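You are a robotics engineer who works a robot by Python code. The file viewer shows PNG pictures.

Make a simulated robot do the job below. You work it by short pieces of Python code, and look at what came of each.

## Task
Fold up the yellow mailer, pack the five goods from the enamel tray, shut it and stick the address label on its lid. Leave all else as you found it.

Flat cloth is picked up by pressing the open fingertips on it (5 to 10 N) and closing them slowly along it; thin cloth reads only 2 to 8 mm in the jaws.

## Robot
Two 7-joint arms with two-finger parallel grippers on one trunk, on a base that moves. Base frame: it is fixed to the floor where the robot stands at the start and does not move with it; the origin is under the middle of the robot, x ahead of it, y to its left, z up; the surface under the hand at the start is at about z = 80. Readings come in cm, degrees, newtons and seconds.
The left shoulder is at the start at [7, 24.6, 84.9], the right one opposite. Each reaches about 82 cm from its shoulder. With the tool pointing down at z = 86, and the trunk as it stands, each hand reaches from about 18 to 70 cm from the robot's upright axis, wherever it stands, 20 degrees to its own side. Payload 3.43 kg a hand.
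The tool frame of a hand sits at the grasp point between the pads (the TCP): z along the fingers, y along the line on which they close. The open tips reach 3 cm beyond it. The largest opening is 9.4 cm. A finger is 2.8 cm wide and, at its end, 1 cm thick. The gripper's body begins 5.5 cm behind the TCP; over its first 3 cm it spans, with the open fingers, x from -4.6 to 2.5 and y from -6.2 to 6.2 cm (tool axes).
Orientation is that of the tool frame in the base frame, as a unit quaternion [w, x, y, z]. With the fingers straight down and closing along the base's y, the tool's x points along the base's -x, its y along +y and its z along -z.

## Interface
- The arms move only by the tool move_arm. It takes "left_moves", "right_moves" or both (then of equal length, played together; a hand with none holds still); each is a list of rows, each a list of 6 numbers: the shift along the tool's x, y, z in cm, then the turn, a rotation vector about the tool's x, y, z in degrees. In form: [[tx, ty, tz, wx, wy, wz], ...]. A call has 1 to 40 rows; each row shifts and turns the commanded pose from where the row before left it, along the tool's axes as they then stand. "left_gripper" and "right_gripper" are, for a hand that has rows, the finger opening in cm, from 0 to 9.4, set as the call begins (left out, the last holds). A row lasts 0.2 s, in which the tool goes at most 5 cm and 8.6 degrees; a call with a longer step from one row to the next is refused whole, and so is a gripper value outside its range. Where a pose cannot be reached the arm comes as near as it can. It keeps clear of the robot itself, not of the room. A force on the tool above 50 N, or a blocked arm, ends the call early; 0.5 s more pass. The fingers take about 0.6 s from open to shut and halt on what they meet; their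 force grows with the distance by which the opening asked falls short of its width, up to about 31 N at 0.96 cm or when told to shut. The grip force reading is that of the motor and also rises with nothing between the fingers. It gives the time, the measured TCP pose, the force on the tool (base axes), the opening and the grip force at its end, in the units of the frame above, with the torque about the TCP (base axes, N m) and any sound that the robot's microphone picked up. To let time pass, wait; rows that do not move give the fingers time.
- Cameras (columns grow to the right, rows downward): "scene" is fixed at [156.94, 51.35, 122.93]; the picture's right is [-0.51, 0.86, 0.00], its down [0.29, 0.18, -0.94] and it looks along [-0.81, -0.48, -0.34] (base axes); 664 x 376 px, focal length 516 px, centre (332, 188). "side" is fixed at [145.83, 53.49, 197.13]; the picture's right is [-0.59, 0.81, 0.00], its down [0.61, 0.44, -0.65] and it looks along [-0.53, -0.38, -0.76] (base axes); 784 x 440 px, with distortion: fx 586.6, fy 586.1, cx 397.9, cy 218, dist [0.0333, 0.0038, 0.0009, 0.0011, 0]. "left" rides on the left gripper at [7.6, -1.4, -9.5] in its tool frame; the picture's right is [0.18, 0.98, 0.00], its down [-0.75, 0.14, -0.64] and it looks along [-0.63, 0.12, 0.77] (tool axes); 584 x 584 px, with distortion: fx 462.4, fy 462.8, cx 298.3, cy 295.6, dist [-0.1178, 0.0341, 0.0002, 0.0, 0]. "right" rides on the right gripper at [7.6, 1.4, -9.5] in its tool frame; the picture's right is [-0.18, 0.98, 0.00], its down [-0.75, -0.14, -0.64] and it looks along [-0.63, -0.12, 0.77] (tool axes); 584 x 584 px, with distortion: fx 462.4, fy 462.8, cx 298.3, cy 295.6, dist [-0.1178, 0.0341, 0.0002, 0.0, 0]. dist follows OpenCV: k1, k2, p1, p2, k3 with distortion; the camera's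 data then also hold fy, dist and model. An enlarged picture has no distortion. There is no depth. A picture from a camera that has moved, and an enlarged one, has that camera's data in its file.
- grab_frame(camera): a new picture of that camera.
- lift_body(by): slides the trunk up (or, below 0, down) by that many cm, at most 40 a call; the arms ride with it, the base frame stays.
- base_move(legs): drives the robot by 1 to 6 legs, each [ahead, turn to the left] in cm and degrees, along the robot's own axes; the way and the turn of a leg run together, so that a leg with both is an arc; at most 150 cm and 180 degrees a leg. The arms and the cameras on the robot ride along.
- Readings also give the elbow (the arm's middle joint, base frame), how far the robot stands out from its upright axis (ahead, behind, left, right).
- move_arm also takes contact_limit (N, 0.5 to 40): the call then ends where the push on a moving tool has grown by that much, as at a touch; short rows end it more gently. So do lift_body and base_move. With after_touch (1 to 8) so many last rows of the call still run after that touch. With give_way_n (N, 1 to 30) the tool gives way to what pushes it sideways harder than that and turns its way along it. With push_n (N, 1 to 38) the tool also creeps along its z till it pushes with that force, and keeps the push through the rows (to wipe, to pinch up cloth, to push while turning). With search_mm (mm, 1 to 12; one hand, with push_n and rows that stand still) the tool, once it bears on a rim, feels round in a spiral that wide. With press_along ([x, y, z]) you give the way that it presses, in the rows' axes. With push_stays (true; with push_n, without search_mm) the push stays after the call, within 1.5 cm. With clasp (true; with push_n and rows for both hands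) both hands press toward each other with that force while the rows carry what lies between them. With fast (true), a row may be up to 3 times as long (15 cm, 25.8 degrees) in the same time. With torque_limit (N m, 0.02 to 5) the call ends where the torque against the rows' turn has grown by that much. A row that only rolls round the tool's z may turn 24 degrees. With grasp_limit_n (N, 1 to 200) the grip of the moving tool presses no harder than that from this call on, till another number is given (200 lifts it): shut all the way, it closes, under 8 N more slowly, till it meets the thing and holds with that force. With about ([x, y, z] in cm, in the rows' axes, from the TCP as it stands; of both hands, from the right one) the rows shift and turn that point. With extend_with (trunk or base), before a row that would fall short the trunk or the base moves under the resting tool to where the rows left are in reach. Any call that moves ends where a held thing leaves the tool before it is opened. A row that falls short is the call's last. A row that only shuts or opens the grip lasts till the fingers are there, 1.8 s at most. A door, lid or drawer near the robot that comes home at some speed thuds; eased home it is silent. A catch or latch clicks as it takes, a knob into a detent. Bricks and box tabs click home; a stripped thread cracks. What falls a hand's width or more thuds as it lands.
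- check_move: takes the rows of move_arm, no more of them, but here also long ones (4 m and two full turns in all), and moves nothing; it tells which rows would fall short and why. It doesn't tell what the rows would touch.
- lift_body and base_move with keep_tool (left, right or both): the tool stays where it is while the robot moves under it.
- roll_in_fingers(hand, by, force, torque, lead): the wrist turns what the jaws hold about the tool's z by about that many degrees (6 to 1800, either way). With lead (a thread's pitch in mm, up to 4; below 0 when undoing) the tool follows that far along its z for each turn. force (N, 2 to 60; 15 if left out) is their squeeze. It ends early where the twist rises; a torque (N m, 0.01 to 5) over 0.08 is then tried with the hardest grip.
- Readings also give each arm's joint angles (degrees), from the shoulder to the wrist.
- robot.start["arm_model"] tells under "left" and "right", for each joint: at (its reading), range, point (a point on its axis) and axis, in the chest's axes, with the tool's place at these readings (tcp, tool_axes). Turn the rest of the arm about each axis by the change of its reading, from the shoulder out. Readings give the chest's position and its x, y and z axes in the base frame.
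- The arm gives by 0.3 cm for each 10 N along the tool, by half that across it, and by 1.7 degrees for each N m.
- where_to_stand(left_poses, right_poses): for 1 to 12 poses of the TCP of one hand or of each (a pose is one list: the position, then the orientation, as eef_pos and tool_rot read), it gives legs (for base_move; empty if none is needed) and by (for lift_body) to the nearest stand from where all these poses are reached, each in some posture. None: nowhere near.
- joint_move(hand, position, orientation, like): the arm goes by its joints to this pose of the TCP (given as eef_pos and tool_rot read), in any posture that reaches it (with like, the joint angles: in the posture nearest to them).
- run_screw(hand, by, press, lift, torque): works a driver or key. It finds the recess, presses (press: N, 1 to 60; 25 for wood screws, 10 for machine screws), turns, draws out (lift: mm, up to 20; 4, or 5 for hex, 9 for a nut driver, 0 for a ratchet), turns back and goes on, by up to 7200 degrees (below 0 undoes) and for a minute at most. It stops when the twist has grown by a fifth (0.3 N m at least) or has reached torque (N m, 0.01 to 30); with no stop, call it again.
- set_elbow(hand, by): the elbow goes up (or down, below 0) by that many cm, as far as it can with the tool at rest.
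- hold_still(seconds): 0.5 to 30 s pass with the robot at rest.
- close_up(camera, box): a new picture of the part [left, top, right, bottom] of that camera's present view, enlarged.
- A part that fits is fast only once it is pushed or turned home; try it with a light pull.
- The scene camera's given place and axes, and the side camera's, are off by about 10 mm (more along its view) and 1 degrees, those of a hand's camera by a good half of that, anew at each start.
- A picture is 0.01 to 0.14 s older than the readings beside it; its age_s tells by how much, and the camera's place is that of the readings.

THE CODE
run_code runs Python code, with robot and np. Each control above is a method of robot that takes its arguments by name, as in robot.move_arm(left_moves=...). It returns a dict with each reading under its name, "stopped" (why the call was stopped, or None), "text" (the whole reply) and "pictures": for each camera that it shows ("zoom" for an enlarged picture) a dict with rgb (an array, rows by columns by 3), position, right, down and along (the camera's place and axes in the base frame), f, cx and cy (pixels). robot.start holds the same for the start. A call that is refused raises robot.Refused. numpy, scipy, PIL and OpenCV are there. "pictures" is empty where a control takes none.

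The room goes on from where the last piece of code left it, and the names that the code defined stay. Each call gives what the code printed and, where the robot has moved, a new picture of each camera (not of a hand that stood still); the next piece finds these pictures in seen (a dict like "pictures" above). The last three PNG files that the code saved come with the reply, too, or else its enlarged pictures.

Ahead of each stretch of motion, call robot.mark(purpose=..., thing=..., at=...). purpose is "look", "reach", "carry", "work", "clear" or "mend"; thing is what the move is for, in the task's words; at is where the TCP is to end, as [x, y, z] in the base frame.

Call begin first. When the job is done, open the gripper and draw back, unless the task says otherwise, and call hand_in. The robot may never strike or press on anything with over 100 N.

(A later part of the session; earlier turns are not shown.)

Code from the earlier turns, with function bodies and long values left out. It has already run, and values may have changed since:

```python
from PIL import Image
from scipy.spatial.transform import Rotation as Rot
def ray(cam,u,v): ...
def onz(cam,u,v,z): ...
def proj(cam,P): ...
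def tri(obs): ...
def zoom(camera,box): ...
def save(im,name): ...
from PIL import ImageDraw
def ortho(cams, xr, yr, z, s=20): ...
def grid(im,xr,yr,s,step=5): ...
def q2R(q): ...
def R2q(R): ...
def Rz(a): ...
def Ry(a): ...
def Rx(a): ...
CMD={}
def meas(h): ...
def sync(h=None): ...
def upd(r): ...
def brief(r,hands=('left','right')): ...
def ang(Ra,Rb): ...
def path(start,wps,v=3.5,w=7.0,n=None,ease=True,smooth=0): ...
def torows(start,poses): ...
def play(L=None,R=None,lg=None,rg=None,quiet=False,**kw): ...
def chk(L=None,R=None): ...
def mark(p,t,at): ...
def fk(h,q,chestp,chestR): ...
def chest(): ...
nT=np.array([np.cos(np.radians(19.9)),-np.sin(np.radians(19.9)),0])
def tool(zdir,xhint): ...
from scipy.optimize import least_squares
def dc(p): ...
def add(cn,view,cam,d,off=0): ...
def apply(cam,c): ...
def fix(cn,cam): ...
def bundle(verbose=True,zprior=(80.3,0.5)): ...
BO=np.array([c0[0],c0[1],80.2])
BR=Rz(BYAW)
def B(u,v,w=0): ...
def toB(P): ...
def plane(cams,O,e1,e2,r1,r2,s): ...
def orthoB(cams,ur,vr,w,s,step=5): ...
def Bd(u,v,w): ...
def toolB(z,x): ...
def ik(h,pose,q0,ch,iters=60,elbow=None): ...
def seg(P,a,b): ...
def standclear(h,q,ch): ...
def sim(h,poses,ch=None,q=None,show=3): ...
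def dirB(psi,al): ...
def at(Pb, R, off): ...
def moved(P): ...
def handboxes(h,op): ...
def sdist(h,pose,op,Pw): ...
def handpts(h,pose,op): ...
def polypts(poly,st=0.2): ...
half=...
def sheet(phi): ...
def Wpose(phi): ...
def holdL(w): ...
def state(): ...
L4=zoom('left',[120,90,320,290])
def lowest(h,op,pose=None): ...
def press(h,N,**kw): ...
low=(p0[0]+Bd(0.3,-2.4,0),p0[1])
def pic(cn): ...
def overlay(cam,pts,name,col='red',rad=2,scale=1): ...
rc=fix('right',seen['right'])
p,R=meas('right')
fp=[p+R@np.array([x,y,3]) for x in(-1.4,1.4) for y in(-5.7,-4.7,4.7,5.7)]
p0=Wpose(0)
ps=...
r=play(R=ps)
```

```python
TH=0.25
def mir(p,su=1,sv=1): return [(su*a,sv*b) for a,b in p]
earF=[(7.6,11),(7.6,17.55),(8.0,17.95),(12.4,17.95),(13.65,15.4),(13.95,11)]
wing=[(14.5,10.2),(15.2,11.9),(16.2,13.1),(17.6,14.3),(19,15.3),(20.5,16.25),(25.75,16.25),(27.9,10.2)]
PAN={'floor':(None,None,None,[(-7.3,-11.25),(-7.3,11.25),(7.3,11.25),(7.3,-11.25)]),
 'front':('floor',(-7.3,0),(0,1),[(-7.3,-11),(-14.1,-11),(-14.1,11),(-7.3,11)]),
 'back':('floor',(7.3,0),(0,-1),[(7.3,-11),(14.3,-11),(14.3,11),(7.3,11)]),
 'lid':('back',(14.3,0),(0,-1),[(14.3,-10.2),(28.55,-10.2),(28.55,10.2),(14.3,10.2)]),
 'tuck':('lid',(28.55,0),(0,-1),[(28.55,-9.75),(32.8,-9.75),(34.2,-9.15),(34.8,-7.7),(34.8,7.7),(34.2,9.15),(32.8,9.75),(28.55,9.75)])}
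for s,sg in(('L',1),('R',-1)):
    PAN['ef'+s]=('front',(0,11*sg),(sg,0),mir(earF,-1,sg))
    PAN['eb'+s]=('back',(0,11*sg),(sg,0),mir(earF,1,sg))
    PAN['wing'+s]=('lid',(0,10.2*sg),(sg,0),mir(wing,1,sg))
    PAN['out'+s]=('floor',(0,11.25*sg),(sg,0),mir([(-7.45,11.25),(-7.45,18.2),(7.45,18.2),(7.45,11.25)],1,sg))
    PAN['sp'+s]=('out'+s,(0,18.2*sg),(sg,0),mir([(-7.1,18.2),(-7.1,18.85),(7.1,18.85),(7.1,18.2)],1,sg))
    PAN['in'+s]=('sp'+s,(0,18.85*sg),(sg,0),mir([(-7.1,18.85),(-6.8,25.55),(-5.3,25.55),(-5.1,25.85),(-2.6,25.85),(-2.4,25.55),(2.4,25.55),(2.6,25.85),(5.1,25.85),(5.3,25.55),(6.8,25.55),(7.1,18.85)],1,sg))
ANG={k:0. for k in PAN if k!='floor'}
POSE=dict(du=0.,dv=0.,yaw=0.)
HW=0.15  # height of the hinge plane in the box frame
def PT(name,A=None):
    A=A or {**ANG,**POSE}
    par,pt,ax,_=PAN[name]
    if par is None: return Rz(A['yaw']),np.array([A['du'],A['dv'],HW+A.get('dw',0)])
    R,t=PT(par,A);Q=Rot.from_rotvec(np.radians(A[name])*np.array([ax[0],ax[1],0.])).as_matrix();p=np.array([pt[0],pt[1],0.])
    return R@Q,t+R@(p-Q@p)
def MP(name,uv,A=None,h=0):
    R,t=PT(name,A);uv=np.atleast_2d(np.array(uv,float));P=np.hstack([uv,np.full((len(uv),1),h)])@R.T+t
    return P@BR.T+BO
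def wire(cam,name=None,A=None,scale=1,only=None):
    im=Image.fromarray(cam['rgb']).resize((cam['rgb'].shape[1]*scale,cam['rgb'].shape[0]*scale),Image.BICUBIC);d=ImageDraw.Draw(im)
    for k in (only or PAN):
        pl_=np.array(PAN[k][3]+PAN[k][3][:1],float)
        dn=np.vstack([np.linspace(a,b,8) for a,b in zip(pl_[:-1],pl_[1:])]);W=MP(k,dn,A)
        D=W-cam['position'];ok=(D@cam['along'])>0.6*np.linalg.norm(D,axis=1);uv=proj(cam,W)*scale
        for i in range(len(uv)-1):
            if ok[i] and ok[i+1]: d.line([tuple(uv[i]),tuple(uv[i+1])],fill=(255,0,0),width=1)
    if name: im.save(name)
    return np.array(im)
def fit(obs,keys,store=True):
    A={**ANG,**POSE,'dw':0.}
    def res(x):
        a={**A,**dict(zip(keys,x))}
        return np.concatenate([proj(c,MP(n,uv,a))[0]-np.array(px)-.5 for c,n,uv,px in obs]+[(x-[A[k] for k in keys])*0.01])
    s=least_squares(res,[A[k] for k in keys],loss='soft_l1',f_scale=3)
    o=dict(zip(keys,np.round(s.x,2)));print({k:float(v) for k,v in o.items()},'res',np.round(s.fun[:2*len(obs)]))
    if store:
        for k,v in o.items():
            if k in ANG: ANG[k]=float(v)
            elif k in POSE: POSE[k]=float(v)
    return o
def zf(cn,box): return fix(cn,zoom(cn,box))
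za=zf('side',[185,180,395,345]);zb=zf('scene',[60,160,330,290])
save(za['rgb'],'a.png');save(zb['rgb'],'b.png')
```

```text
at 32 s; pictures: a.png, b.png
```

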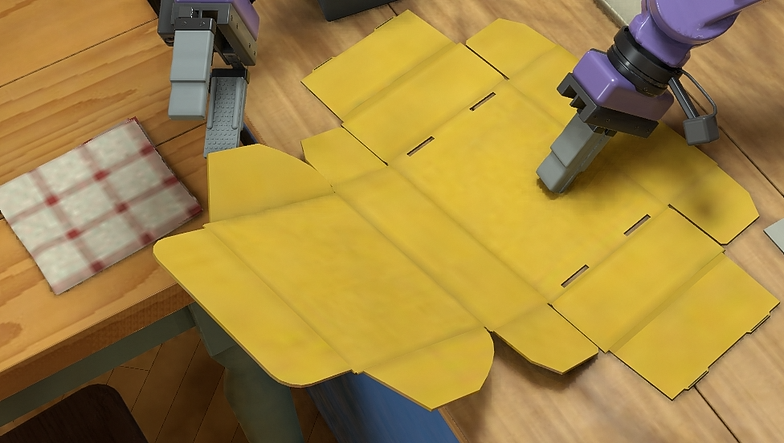

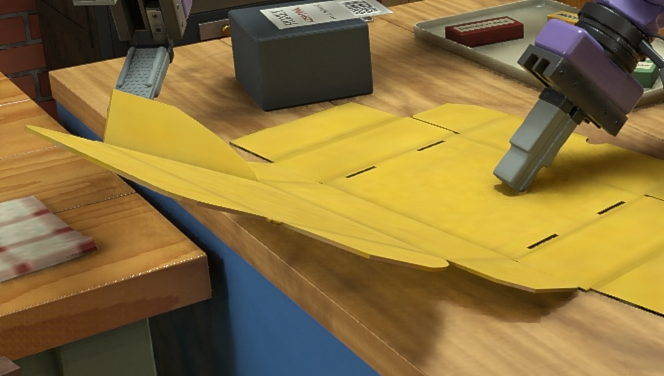

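```python
obs=[(za,'floor',(-3.89,-10.62),(483,102)),(za,'floor',(3.89,-10.62),(420,146)),(za,'floor',(-3.89,10.62),(637,225)),(za,'floor',(3.89,10.62),(575,276)),
 (za,'wingR',(25.75,-16.25),(209,154)),(za,'wingR',(20.5,-16.25),(257,144)),(zb,'wingR',(25.75,-16.25),(113,90)),(zb,'wingR',(20.5,-16.25),(160,103)),
 (za,'lid',(28.55,-10.3),(203,225)),(za,'lid',(28.55,10.3),(354,371)),(zb,'lid',(28.55,10.3),(272,219)),(za,'lid',(14.4,10.3),(487,327)),(zb,'lid',(14.4,10.3),(447,261)),(za,'lid',(14.4,-10.3),(333,191)),
 (za,'wingL',(25.75,16.25),(432,408)),(za,'ebL',(12.4,17.95),(562,372)),(za,'ebR',(12.4,-17.95),(301,140))]
fit(obs,['du','dv','yaw','back','lid','wingR','wingL','ebL','ebR'])
wire(za,'a.png');wire(zb,'b.png');
r=upd(robot.hold_still(seconds=0.5));brief(r)
```

```text
{'du': 0.07, 'dv': -0.01, 'yaw': 0.19, 'back': 22.09, 'lid': 8.82, 'wingR': 35.16, 'wingL': 1.62, 'ebL': 0.86, 'ebR': 0.4} res [ -0.  -0.   1.   1.  -0.   0.  -0.   0.  -3.  -2.  -1.  -2.  -1.  -1.  13.   4.  -1.  -2.   3.   2.   1.   2.  -3.   0. -11.  -4.   1.   1.   1.
   0.   1.   0.  -1.  -0.]
t=32.6 stop=None
 left p=[79.28, -7.91, 82.94] F=[-1.0, 0.5, 18.6] T=[-0.07, -0.22, 0.0] w=0.0 g=22.1
 right p=[100.26, -29.6, 95.22] F=[0.2, -0.9, -1.9] T=[-0.03, -0.08, -0.02] w=9.4 g=0.0
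at 33 s; pictures: scene, side, a.png, b.png
```

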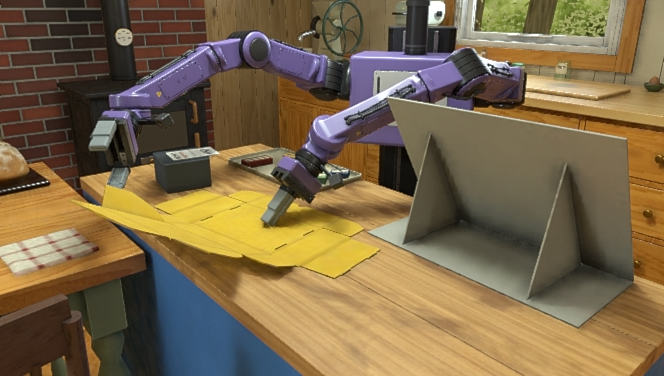

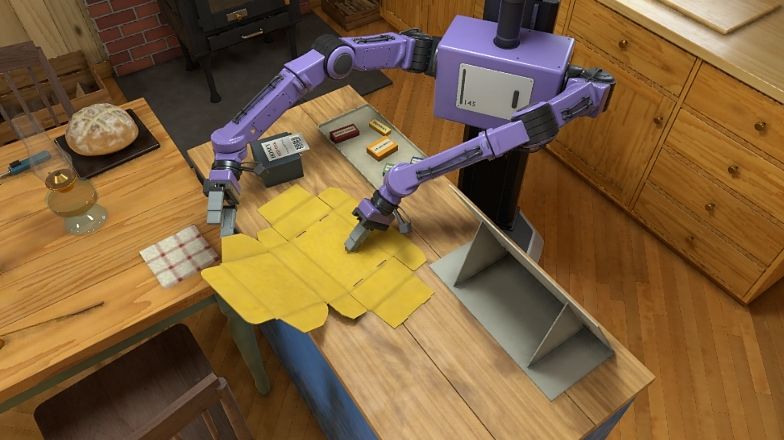

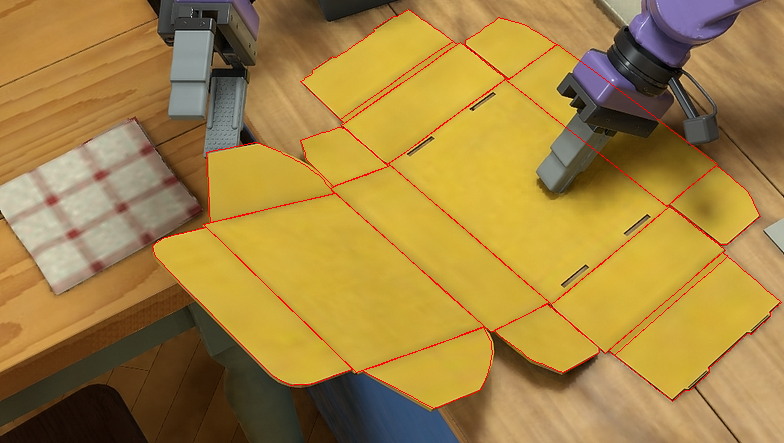

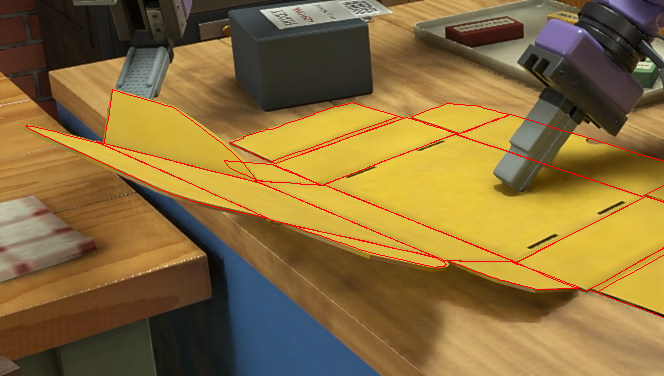

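```python
def wingpose(back,lid,beta,gam,s=22.8,e=4.4,side='R'):
    A={**ANG,**POSE,'back':back,'lid':lid,'wing'+side:beta};sg=-1 if side=='R' else 1
    R,t=PT('wing'+side,A);R=BR@R
    P=MP('wing'+side,(s,sg*(10.2+e)),A)[0]
    rh=R[:,0];eh=R[:,1]*sg;n=R[:,2];g=np.radians(gam)
    d=-np.cos(g)*eh+np.sin(g)*rh
    return (P,np.stack([np.cross(n,d),n,d],1))
DENSE={k:polypts(PAN[k][3]) for k in PAN}
def clr(h,pose,op,A=None,lim=1.0,skip=()):
    o={}
    for k in PAN:
        if k in skip: continue
        s=sdist(h,pose,op,MP(k,DENSE[k],A));n=min(s,key=s.get)
        if s[n]<lim:o[k]=(n,round(s[n],2))
    return o
tg=wingpose(25,9,40,24)
print(toB(tg[0]),tg[1].T@BR,ang(tg[1],CMD['right'][1]),toB(CMD['right'][0]))
# stage 1: keep the lower pad on the wing while rolling and advancing, jaws still open
tg_open=(tg[0]+tg[1][:,1]*(4.7-0.12),tg[1])
Q=np.array([1.0,-4.7,1.0])
def pathQ(a,b,Q,n):
    qa=(a[0]+a[1]@Q,a[1]);qb=(b[0]+b[1]@Q,b[1])
    return [(p-R@Q,R) for p,R in path(qa,[qb],n=n)]
ps=pathQ(CMD['right'],tg_open,Q,9)
for P in ps: print(clr('right',P,9.4,{**ANG,**POSE,'back':24,'wingR':39}))
KS=np.array([[25,40,24],[45,32,10],[65,20,-12],[85,5,-30],[102,-8,-35],[115,-8,-35]])
def arc(f,lid=9): return wingpose(f,lid,np.interp(f,KS[:,0],KS[:,1]),np.interp(f,KS[:,0],KS[:,2]))
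q=sim('right',ps+[tg]+[arc(f) for f in range(29,103,4)],show=4)
for f in (25,45,65,85,102):
    A={**ANG,**POSE,'back':f,'lid':9,'wingR':np.interp(f,KS[:,0],KS[:,1])};print(f,clr('right',arc(f),1.0,A,3),clr('left',meas('left'),0,A,3,skip=['floor']))
```

```text
[ 19.22 -13.52  10.21] [[-0.61  0.31 -0.73]
 [-0.43  0.64  0.64]
 [ 0.66  0.7  -0.26]] 49.79635623067066 [ 20.41 -15.97  14.99]
{'wingR': ('fm0', 0.7)}
{'wingR': ('fm1', 0.55)}
{'wingR': ('fm1', 0.4)}
{'wingR': ('fm1', 0.28)}
{'wingR': ('fm1', 0.17)}
{'wingR': ('fm2', 0.05)}
{'wingR': ('fm2', -0.02)}
{'wingR': ('fm2', -0.13)}
{'wingR': ('fm2', -0.22)}
3 [123.  27.  -7.  58.  98. -48. -31.] err 0.00 stand 41.2 elb [-25. -26.  33.] wr [  6. -26.  20.] d 57.5
7 [124.  27.  -5.  64. 105. -48. -66.] err 0.01 stand 39.7 elb [-25. -26.  34.] wr [  5. -24.  18.] d 56.1
11 [118.  31.  -3.  56. 103. -58. -68.] err 0.00 stand 43.0 elb [-24. -28.  31.] wr [  6. -28.  16.] d 57.9
15 [121.  34.  -3.  57.  98. -71. -71.] err 0.00 stand 42.6 elb [-25. -30.  31.] wr [  6. -30.  17.] d 57.7
19 [124.  34.  -6.  55.  90. -84. -72.] err 0.00 stand 42.3 elb [-25. -30.  33.] wr [  6. -32.  21.] d 58.2
23 [129.  31. -11.  58.  83. -90. -84.] err 0.00 stand 41.8 elb [-26. -29.  35.] wr [  6. -31.  24.] d 57.4
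27 [ 138.   27.  -17.   70.   78.  -87. -106.] err 0.00 stand 41.1 elb [-28. -28.  39.] wr [  3. -30.  26.] d 54.6
28 [ 140.   25.  -18.   73.   77.  -85. -113.] err 0.00 stand 41.0 elb [-29. -28.  40.] wr [  2. -30.  26.] d 53.7
25 {'lid': ('fp0', 1.2), 'wingR': ('fm0', 0.5)} {'front': ('body', 1.98)}
45 {'lid': ('fp0', 1.31), 'wingR': ('fp2', 0.5)} {'front': ('body', 1.98)}
65 {'lid': ('fm0', 1.28), 'wingR': ('fm1', 0.5)} {'front': ('body', 1.98)}
85 {'lid': ('fm0', 1.21), 'wingR': ('fm0', 0.5)} {'front': ('body', 1.98)}
102 {'lid': ('fm0', 1.24), 'wingR': ('fm1', 0.5)} {'front': ('body', 1.98)}
at 33 s; pictures: none, as the robot has not moved
```

```python
mark('work','yellow mailer',arc(45)[0])
r=play(R=ps)
def padon(P,op): return (P[0]+P[1][:,1]*(op/2-0.3),P[1])
for f,op in((31,6.2),(38,3.4),(45,1.0)):
    r=play(R=path(CMD['right'],[padon(arc(f),op)],n=2),rg=op)
state()
za=zf('side',[185,150,395,345]);zb=zf('scene',[60,110,330,290])
ANG.update(back=45,lid=9,wingR=32)
wire(za,'a.png');wire(zb,'b.png');
```

```text
t=34.9 stop=None
 right p=[97.78, -23.69, 93.3] F=[0.5, -2.5, -1.0] T=[-0.09, -0.02, -0.02] w=9.4 g=0.0
 right joints allow a turn about the tool's z of: [240.0, -130.0]
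t=35.9 stop=None
 right p=[97.11, -24.89, 93.16] F=[0.5, 0.7, -0.7] T=[-0.02, 0.03, -0.02] w=6.22 g=0.0
 right joints allow a turn about the tool's z of: [240.0, -120.0]
t=37.6 stop=None
 right p=[96.23, -25.88, 93.54] F=[0.5, 0.0, 0.6] T=[0.02, 0.02, -0.02] w=3.39 g=0.0
 right joints allow a turn about the tool's z of: [240.0, -100.0]
t=38.7 stop=None
 right p=[95.27, -26.48, 93.75] F=[-0.7, 0.6, -0.1] T=[0.0, -0.01, -0.03] w=0.99 g=0.1
 right joints allow a turn about the tool's z of: [240.0, -100.0]
left [107. -17.  53.  60.  80.  34. 138.] tcp [-3.3   2.2   2.75] elb [-42.  23.  28.] wr [-17.   5.  16.] stand 6.4 chest z 102.02
right [121.  34.  -2.  58. 100. -66. -72.] tcp [ 15.25 -13.81  13.55] elb [-25. -30.  32.] wr [  5. -30.  17.] stand 42.3 chest z 102.02
at 39 s; pictures: scene, right, side, a.png, b.png
```

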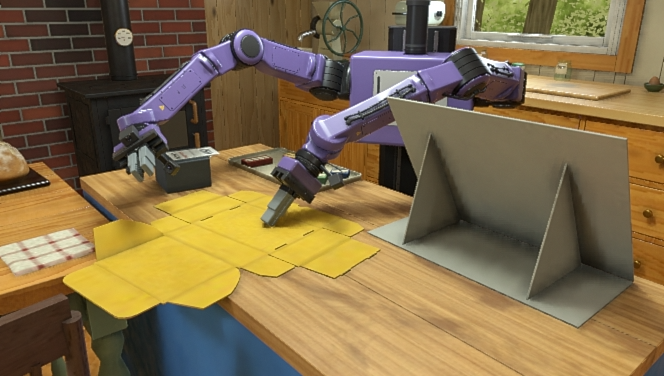

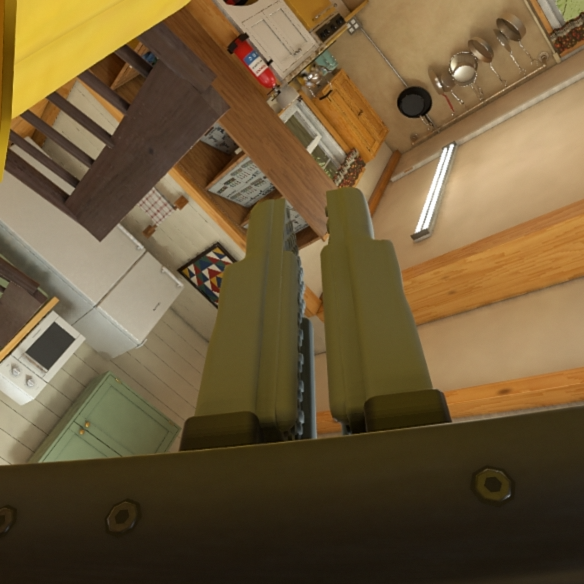

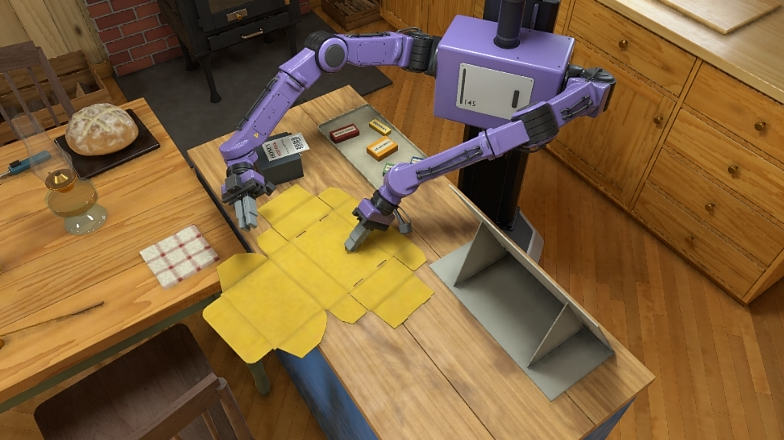

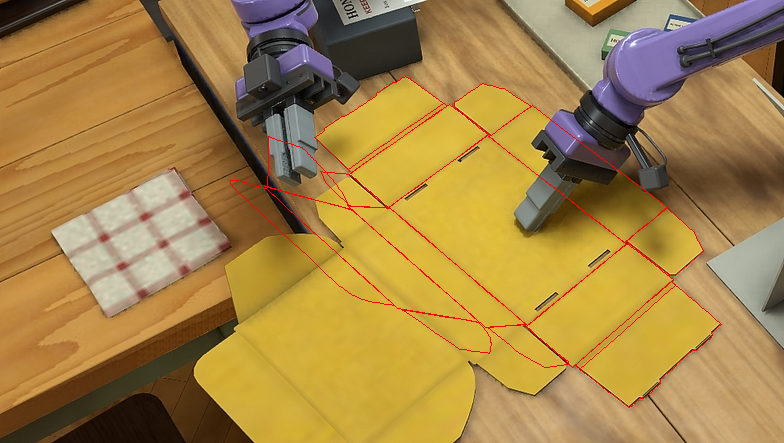

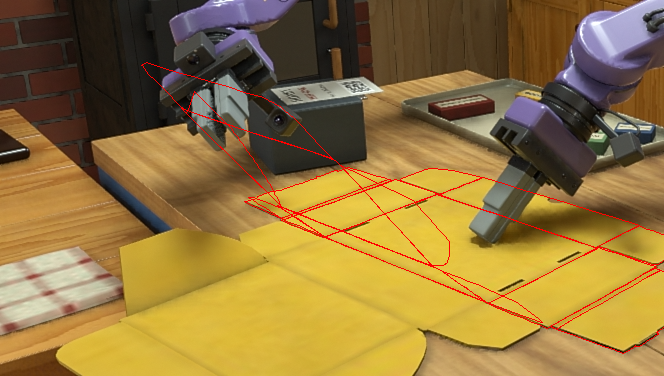

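```python
za=zf('side',[185,215,345,365]);zb=zf('scene',[55,195,265,320])
save(za['rgb'],'a.png');save(zb['rgb'],'b.png')
```

```text
at 39 s; pictures: a.png, b.png
```

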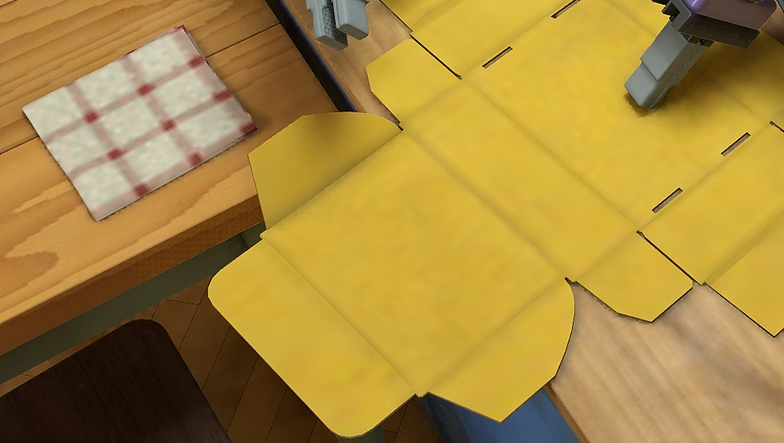

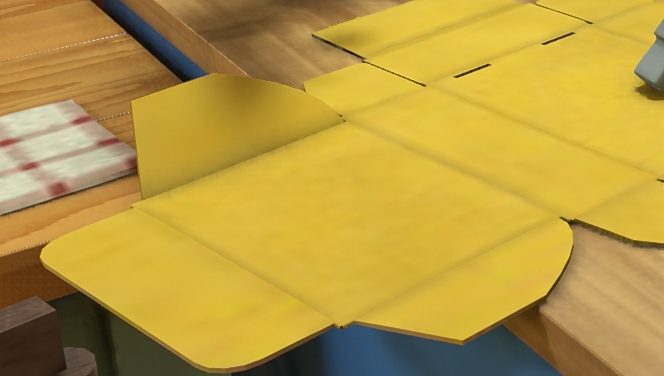

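```python
ANG.update(back=2,lid=0,wingR=40)
obs=[(za,'floor',(-3.89,-10.62),(566,8)),(za,'floor',(3.89,-10.62),(497,57)),(za,'floor',(-3.89,10.62),(735,144)),(za,'floor',(3.89,10.62),(667,200)),
 (za,'wingR',(25.75,-16.25),(249,154)),(za,'wingR',(20.5,-16.25),(303,116)),(zb,'wingR',(25.75,-16.25),(132,100)),(zb,'wingR',(20.5,-16.25),(214,73)),
 (za,'lid',(28.55,-10.3),(261,236)),(za,'lid',(28.55,10.3),(421,395)),(zb,'lid',(28.55,10.3),(340,325)),(zb,'lid',(28.55,-10.3),(133,205)),(za,'lid',(14.4,10.3),(567,278)),(zb,'lid',(14.4,10.3),(563,218)),(za,'lid',(14.4,-10.3),(402,129)),
 (za,'wingL',(25.75,16.25),(501,420)),(zb,'wingL',(25.75,16.25),(463,342)),(za,'ebL',(12.4,17.95),(653,320)),(za,'ebR',(12.4,-17.95),(367,66))]
fit(obs,['du','dv','yaw','back','lid','wingR','wingL','ebL','ebR'])
```

```text
{'du': 0.0, 'dv': -0.05, 'yaw': 0.12, 'back': 0.78, 'lid': -1.03, 'wingR': 48.54, 'wingL': 1.95, 'ebL': 2.34, 'ebR': -0.2} res [ 0. -0.  1.  0.  1. -0.  0.  0. -1. -2. -1. -3.  0. -0. -0. -1. -1. -3.  1.  2.  3.  3. -0.  0. -1.  0. -3.  1.  0.  1.  1.  2.  1. -1. -1.  0. -1.
  0.]
at 39 s; pictures: none, as the robot has not moved
```

```python
DISP=np.array([B(-9.8,-26.1)[:2],B(0.2,-29.8)[:2]])
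def envclr(h,pose,op):
    P,N=handpts(h,pose,op);Q=toB(P);n=P@nT
    ontab=(n<100.3);gap=np.where(ontab,Q[:,2]+0.1,Q[:,2]+4)
    e1=DISP[1]-DISP[0];L=np.linalg.norm(e1);e1=e1/L;e2=np.array([e1[1],-e1[0]])
    a=(P[:,:2]-DISP[0])@e1;b=(P[:,:2]-DISP[0])@e2
    dd=np.linalg.norm(np.maximum(np.stack([-a,a-L,-b,b-10.5,Q[:,2]-7.6],1),0),axis=1)
    return 'tab %.1f(%s) disp %.1f(%s)'%(gap.min(),N[gap.argmin()],dd.min(),N[dd.argmin()])
KS=np.array([[1,48.5,42,-1],[15,45,32,3],[30,38,20,6],[45,30,8,6],[65,18,-12,6],[85,2,-28,6],[100,-12,-36,6],[114,-24,-40,6],[125,-24,-40,6]])
def arcA(f): return {**ANG,**POSE,'back':f,'wingR':np.interp(f,KS[:,0],KS[:,1]),'lid':np.interp(f,KS[:,0],KS[:,3])}
def arc(f):
    A=arcA(f);return wingpose(f,A['lid'],A['wingR'],np.interp(f,KS[:,0],KS[:,2]),s=22.3,e=4.0)
g=arc(1);preg=(g[0]-g[1][:,2]*6.5,g[1])
sync('right')
ps=path(CMD['right'],[preg,g],v=2,w=6,smooth=1)
for P in ps: print(clr('right',P,3.5,lim=1.5),envclr('right',P,3.5))
q=sim('right',ps+[arc(f) for f in range(5,118,4)],show=4)
for f in (1,15,30,45,65,85,100,114,120):
    print(f,clr('right',arc(f),0.25,arcA(f),2),envclr('right',arc(f),0.25),clr('left',meas('left'),0,arcA(f),4,skip=['floor','front']))
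```

```text
{} tab 6.3(cam) disp 6.2(wrist)
{} tab 6.3(cam) disp 5.8(wrist)
{} tab 6.2(cam) disp 5.4(wrist)
{} tab 6.2(cam) disp 5.1(wrist)
{} tab 6.1(cam) disp 5.0(wrist)
{} tab 5.7(body) disp 5.3(wrist)
{'wingR': ('fm0', 1.29)} tab 5.2(body) disp 5.7(wrist)
{'wingR': ('fm0', 1.48)} tab 4.7(body) disp 6.5(wrist)
{} tab 3.7(body) disp 6.5(wrist)
{} tab 2.7(body) disp 6.5(wrist)
{} tab 2.3(body) disp 6.9(wrist)
{} tab 2.2(body) disp 7.4(wrist)
3 [123.  29.  -8.  63.  99. -51. -64.] err 0.00 stand 42.8 elb [-25. -28.  33.] wr [  4. -28.  17.] d 56.3
7 [119.  20. -16.  60.  92. -40. -36.] err 0.00 stand 38.9 elb [-24. -23.  33.] wr [  5. -25.  17.] d 57.1
11 [100.  18. -17.  32.  88. -42. -18.] err 0.01 stand 36.7 elb [-22. -21.  24.] wr [ 10. -22.  14.] d 61.6
15 [111.  24.  -7.  48.  98. -45. -50.] err 0.00 stand 39.7 elb [-23. -24.  28.] wr [  8. -25.  15.] d 59.5
19 [115.  31.  -2.  52. 100. -59. -61.] err 0.00 stand 42.8 elb [-24. -28.  30.] wr [  7. -28.  16.] d 58.7
23 [116.  34.  -1.  50.  95. -75. -62.] err 0.00 stand 43.0 elb [-24. -29.  30.] wr [  7. -31.  17.] d 59.2
27 [117.  34.  -2.  47.  89. -89. -65.] err 0.00 stand 42.7 elb [-24. -29.  30.] wr [  8. -32.  20.] d 59.7
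31 [122.  33.  -5.  48.  83. -97. -76.] err 0.00 stand 42.3 elb [-25. -29.  32.] wr [  7. -31.  23.] d 59.4
35 [131.  28. -12.  59.  76. -95. -98.] err 0.00 stand 41.5 elb [-27. -28.  36.] wr [  5. -30.  26.] d 57.3
39 [ 141.   20.  -19.   75.   69.  -83. -125.] err 0.00 stand 39.3 elb [-30. -26.  41.] wr [  1. -27.  28.] d 53.2
40 [ 144.   19.  -20.   81.   69.  -78. -133.] err 0.00 stand 38.8 elb [-31. -26.  42.] wr [ -0. -27.  27.] d 51.4
1 {'lid': ('fp0', 0.84), 'wingR': ('fp2', 0.12)} tab 2.2(body) disp 7.4(wrist) {}
15 {'lid': ('fm0', 0.73), 'wingR': ('fm2', 0.12)} tab 4.1(cam) disp 5.4(wrist) {}
30 {'lid': ('fm0', 0.71), 'wingR': ('fm1', 0.12)} tab 5.2(cam) disp 5.2(wrist) {}
45 {'lid': ('fp0', 0.85), 'wingR': ('fp0', 0.12)} tab 6.1(cam) disp 7.0(wrist) {}
65 {'lid': ('fm0', 0.78), 'wingR': ('fm1', 0.12)} tab 7.9(cam) disp 4.5(cam) {}
85 {'lid': ('fm0', 0.71), 'wingR': ('fm0', 0.12)} tab 10.3(cam) disp 5.7(cam) {}
100 {'lid': ('fm0', 0.76), 'wingR': ('fm0', 0.12)} tab 11.8(cam) disp 7.0(cam) {}
114 {'lid': ('fm0', 0.81), 'wingR': ('fm2', 0.12)} tab 11.0(fp0) disp 8.1(cam) {'lid': ('body', 3.68)}
120 {'lid': ('fp0', 0.81), 'wingR': ('fp1', 0.12)} tab 10.4(fp0) disp 7.1(cam) {'lid': ('body', 2.18), 'tuck': ('body2', 3.84)}
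at 39 s; pictures: none, as the robot has not moved
```

```python
KS[0,2]=46;KS[1,2]=34
g=arc(1);preg=(g[0]-g[1][:,2]*6,g[1])
ps=path(CMD['right'],[preg,g],v=2,w=6,smooth=1)
mark('mend','yellow mailer',g[0])
r=play(R=ps,rg=3.2);state()
wire(pic('right'),'a.png',only=['wingR','lid']);
```

```text
t=41.7 stop=None
 right p=[102.64, -26.69, 83.61] F=[0.5, 0.6, -0.2] T=[-0.03, 0.01, 0.02] w=3.19 g=0.0
 right joints allow a turn about the tool's z of: [200.0, -140.0]
left [107. -17.  53.  60.  80.  34. 138.] tcp [-3.3   2.2   2.75] elb [-42.  23.  28.] wr [-17.   5.  16.] stand 6.3 chest z 101.87
right [103.  18. -13.  39.  91. -35. -29.] tcp [ 22.57 -12.93   3.41] elb [-23. -21.  25.] wr [  9. -22.  13.] stand 36.5 chest z 101.87
at 42 s; pictures: scene, right, side, a.png
```

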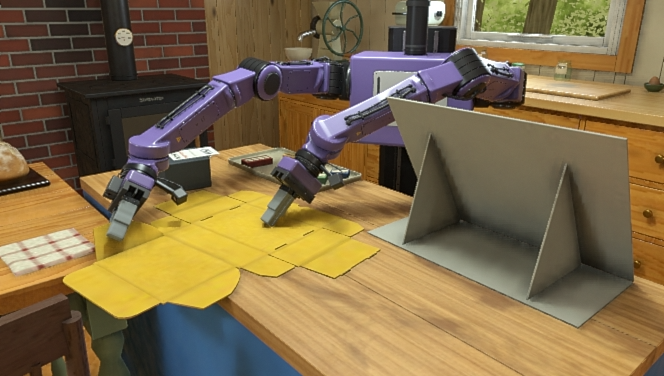

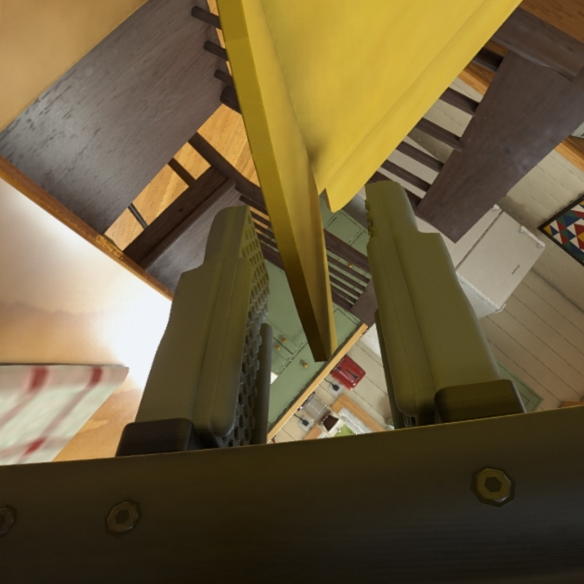

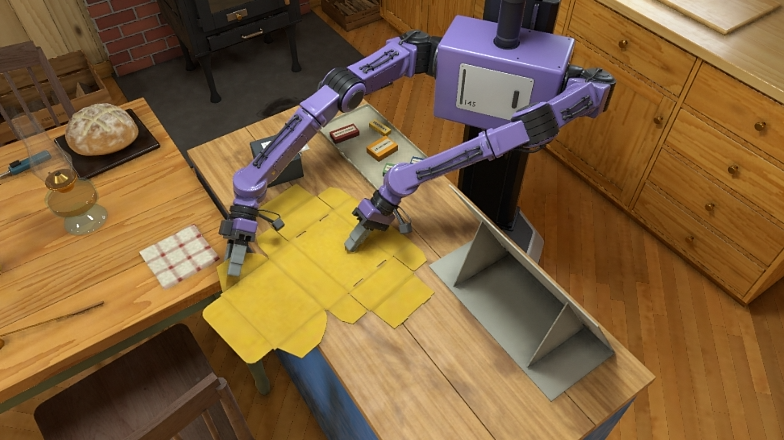

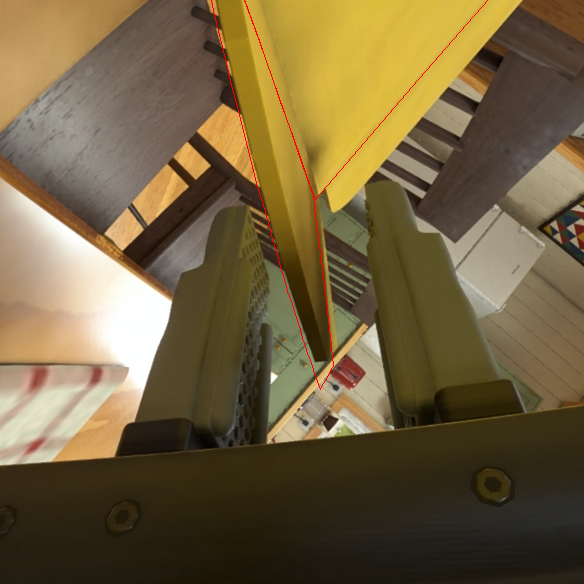

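```python
r=play(R=[CMD['right']],rg=0,grasp_limit_n=10)
mark('work','yellow mailer',arc(50)[0])
r=play(R=[arc(f) for f in (3,7,12,17,22,27,32,37,42,47,50,50,50,50)]);state();brief(r,['left'])
ANG.update({k:arcA(50)[k] for k in('back','lid','wingR')})
za=zf('side',[185,150,395,345]);zb=zf('scene',[60,110,330,290])
wire(za,'a.png');wire(zb,'b.png');
```

```text
t=43.7 stop=None
 right p=[102.61, -26.68, 83.64] F=[-1.2, -0.1, 0.6] T=[0.05, 0.06, -0.04] w=0.65 g=24.8
 right joints allow a turn about the tool's z of: [200.0, -140.0]
t=46.6 stop=None
 right p=[94.96, -26.34, 93.09] F=[-0.9, 2.4, -5.6] T=[0.31, 0.01, -0.36] w=0.65 g=24.5
 right joints allow a turn about the tool's z of: [230.0, -110.0]
left [107. -17.  53.  60.  80.  34. 138.] tcp [-3.13  2.31  2.73] elb [-42.  23.  28.] wr [-16.   5.  16.] stand 6.3 chest z 101.99
right [116.  35.   0.  50.  94. -74. -63.] tcp [ 14.93 -13.72  12.89] elb [-24. -29.  30.] wr [  7. -31.  17.] stand 43.1 chest z 101.99
t=46.6 stop=None
 left p=[79.46, -7.83, 82.93] F=[0.6, 1.5, 17.9] T=[-0.09, -0.26, 0.11] w=0.0 g=21.5
 right joints allow a turn about the tool's z of: [230.0, -110.0]
at 47 s; pictures: scene, right, side, a.png, b.png
```

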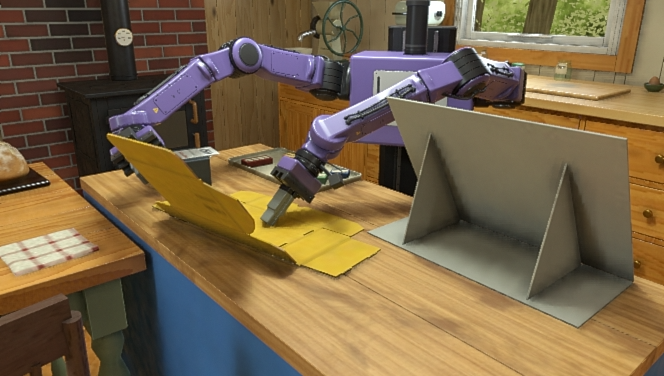

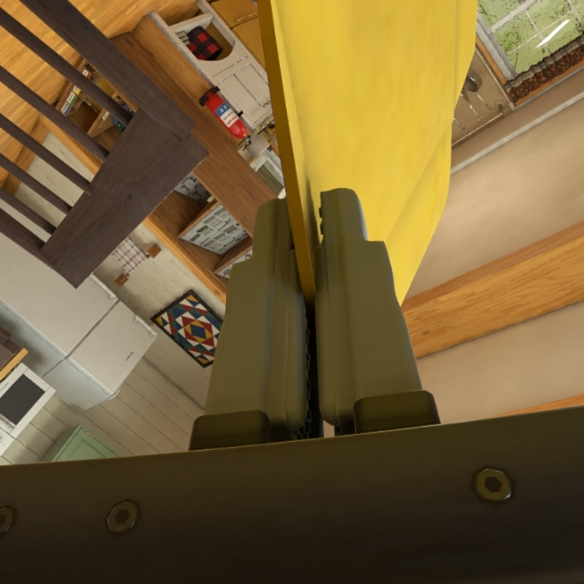

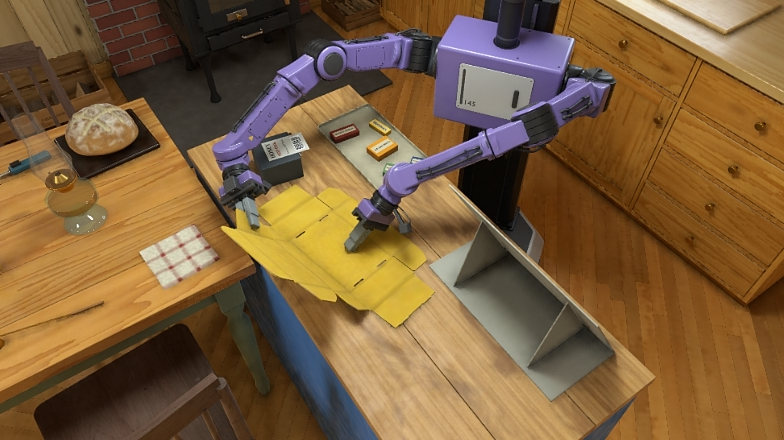

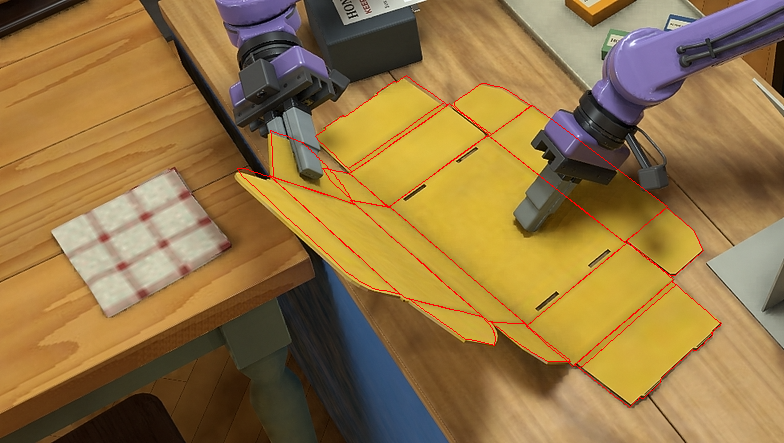

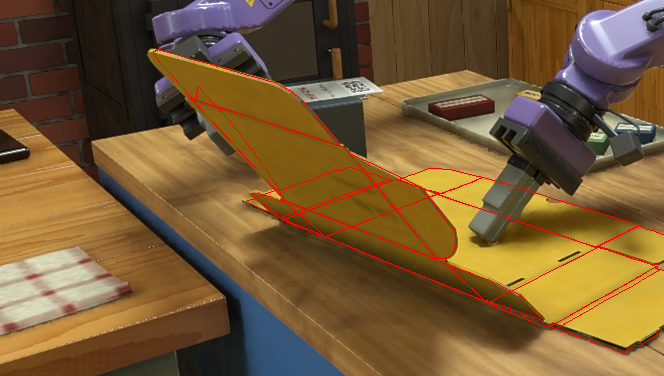

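```python
mark('work','yellow mailer',arc(113)[0])
r=play(R=[arc(f) for f in (53,58,63,68,73,78,83,88,93,98,103,107,111,113,113,113,113)]);state();brief(r,['left'])
ANG.update({k:arcA(113)[k] for k in('back','lid','wingR')})
za=zf('side',[215,130,425,335]);zb=zf('scene',[100,80,390,290])
wire(za,'a.png');wire(zb,'b.png');
```

```text
t=50.1 stop=None
 right p=[82.36, -24.96, 94.61] F=[3.9, -3.0, -5.7] T=[0.39, -0.11, 0.2] w=0.65 g=24.5
 right joints allow a turn about the tool's z of: [300.0, -50.0]
left [108. -16.  53.  60.  80.  34. 137.] tcp [-3.5   2.23  3.  ] elb [-43.  23.  28.] wr [-17.   5.  16.] stand 6.6 chest z 102.02
right [ 141.   21.  -19.   74.   69.  -84. -126.] tcp [  2.26 -14.21  14.41] elb [-30. -26.  41.] wr [  1. -28.  28.] stand 39.6 chest z 102.02
t=50.1 stop=None
 left p=[79.08, -7.85, 83.2] F=[-5.3, 1.1, 17.6] T=[-0.1, -0.11, -0.27] w=0.0 g=21.0
 right joints allow a turn about the tool's z of: [300.0, -50.0]
at 50 s; pictures: scene, right, side, a.png, b.png
```

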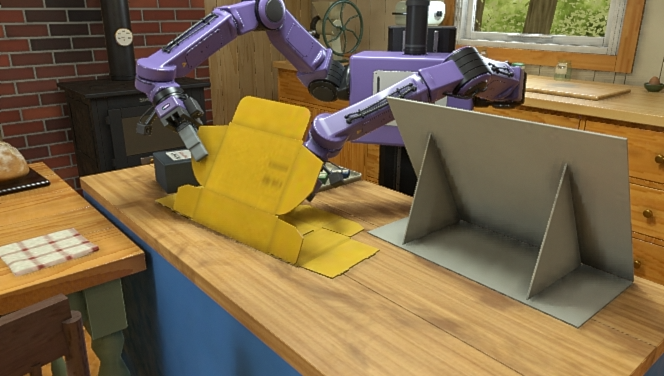

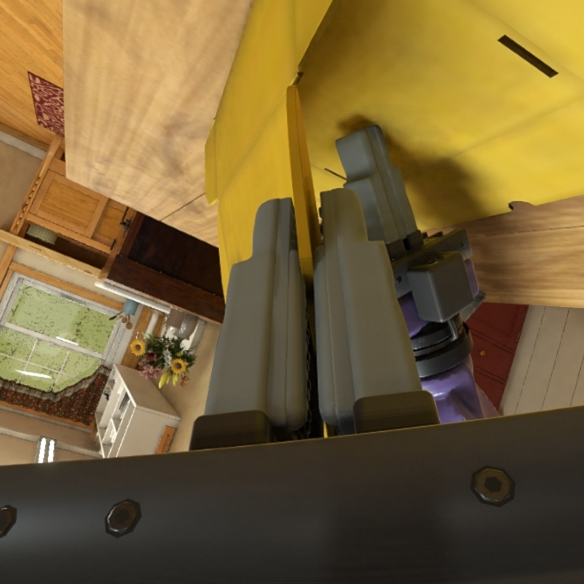

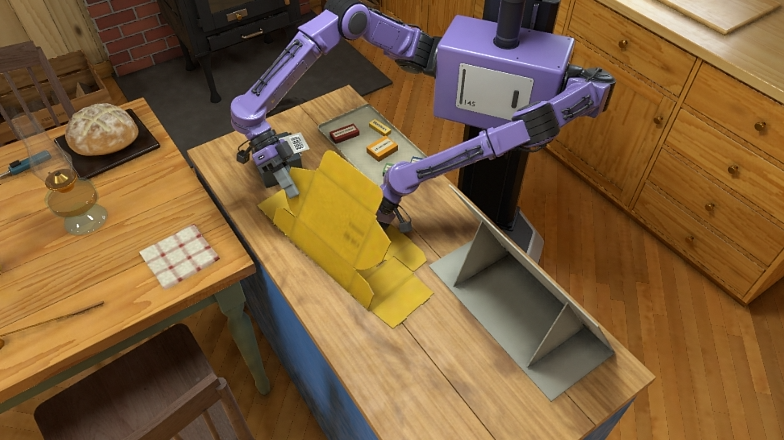

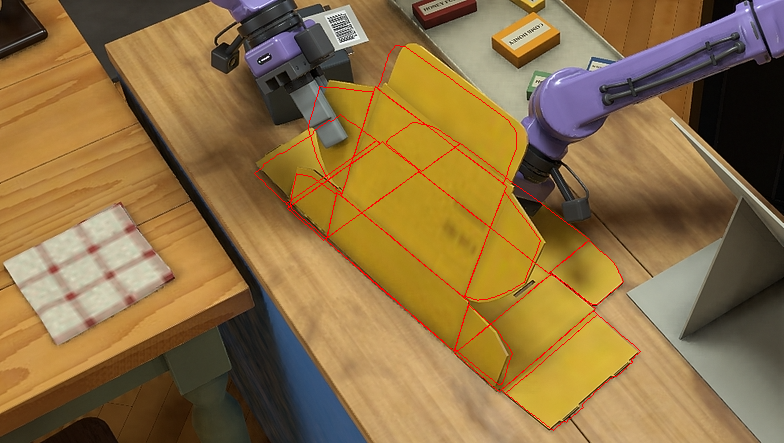

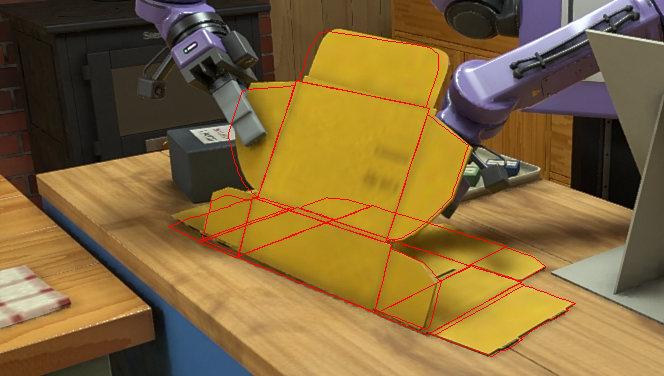

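```python
ps=[wingpose(f,l,b,g,s=22.3,e=4.3) for f,l,b,g in ((111,5,-22,-40),(106,4,-17,-38),(101,3,-12,-36),(96,2,-7,-34),(92,1,-3,-32))]
r=play(R=ps,rg=1.4,grasp_limit_n=200)
r=play(R=[wingpose(90,0,-2,-31,s=22.3,e=4.6)]*3,rg=4.5);state();brief(r,['left'])
ANG.update(back=90,lid=0,wingR=0)
za=zf('side',[215,130,425,335]);zb=zf('scene',[100,80,390,290])
save(za['rgb'],'a.png');save(zb['rgb'],'b.png');wire(za,'c.png');
```

```text
t=51.7 stop=None
 right p=[86.83, -26.07, 95.46] F=[0.6, 1.1, -0.7] T=[0.04, 0.01, 0.02] w=1.35 g=0.0
 right joints allow a turn about the tool's z of: [250.0, -90.0]
t=52.5 stop=None
 right p=[87.44, -26.43, 95.35] F=[0.7, -0.3, -0.6] T=[0.0, 0.02, -0.01] w=4.48 g=0.5
 right joints allow a turn about the tool's z of: [240.0, -100.0]
left [107. -16.  53.  60.  80.  34. 138.] tcp [-3.49  2.16  2.7 ] elb [-42.  23.  28.] wr [-17.   5.  16.] stand 6.4 chest z 101.98
right [ 122.   32.   -5.   45.   79. -103.  -75.] tcp [  7.5  -14.91  15.15] elb [-25. -29.  32.] wr [  8. -31.  25.] stand 42.7 chest z 101.98
t=52.5 stop=None
 left p=[79.08, -7.92, 82.9] F=[-3.5, -0.3, 18.1] T=[-0.12, -0.19, -0.05] w=0.0 g=21.9
 right joints allow a turn about the tool's z of: [240.0, -100.0]
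at 53 s; pictures: scene, right, left, side, a.png, b.png, c.png
```

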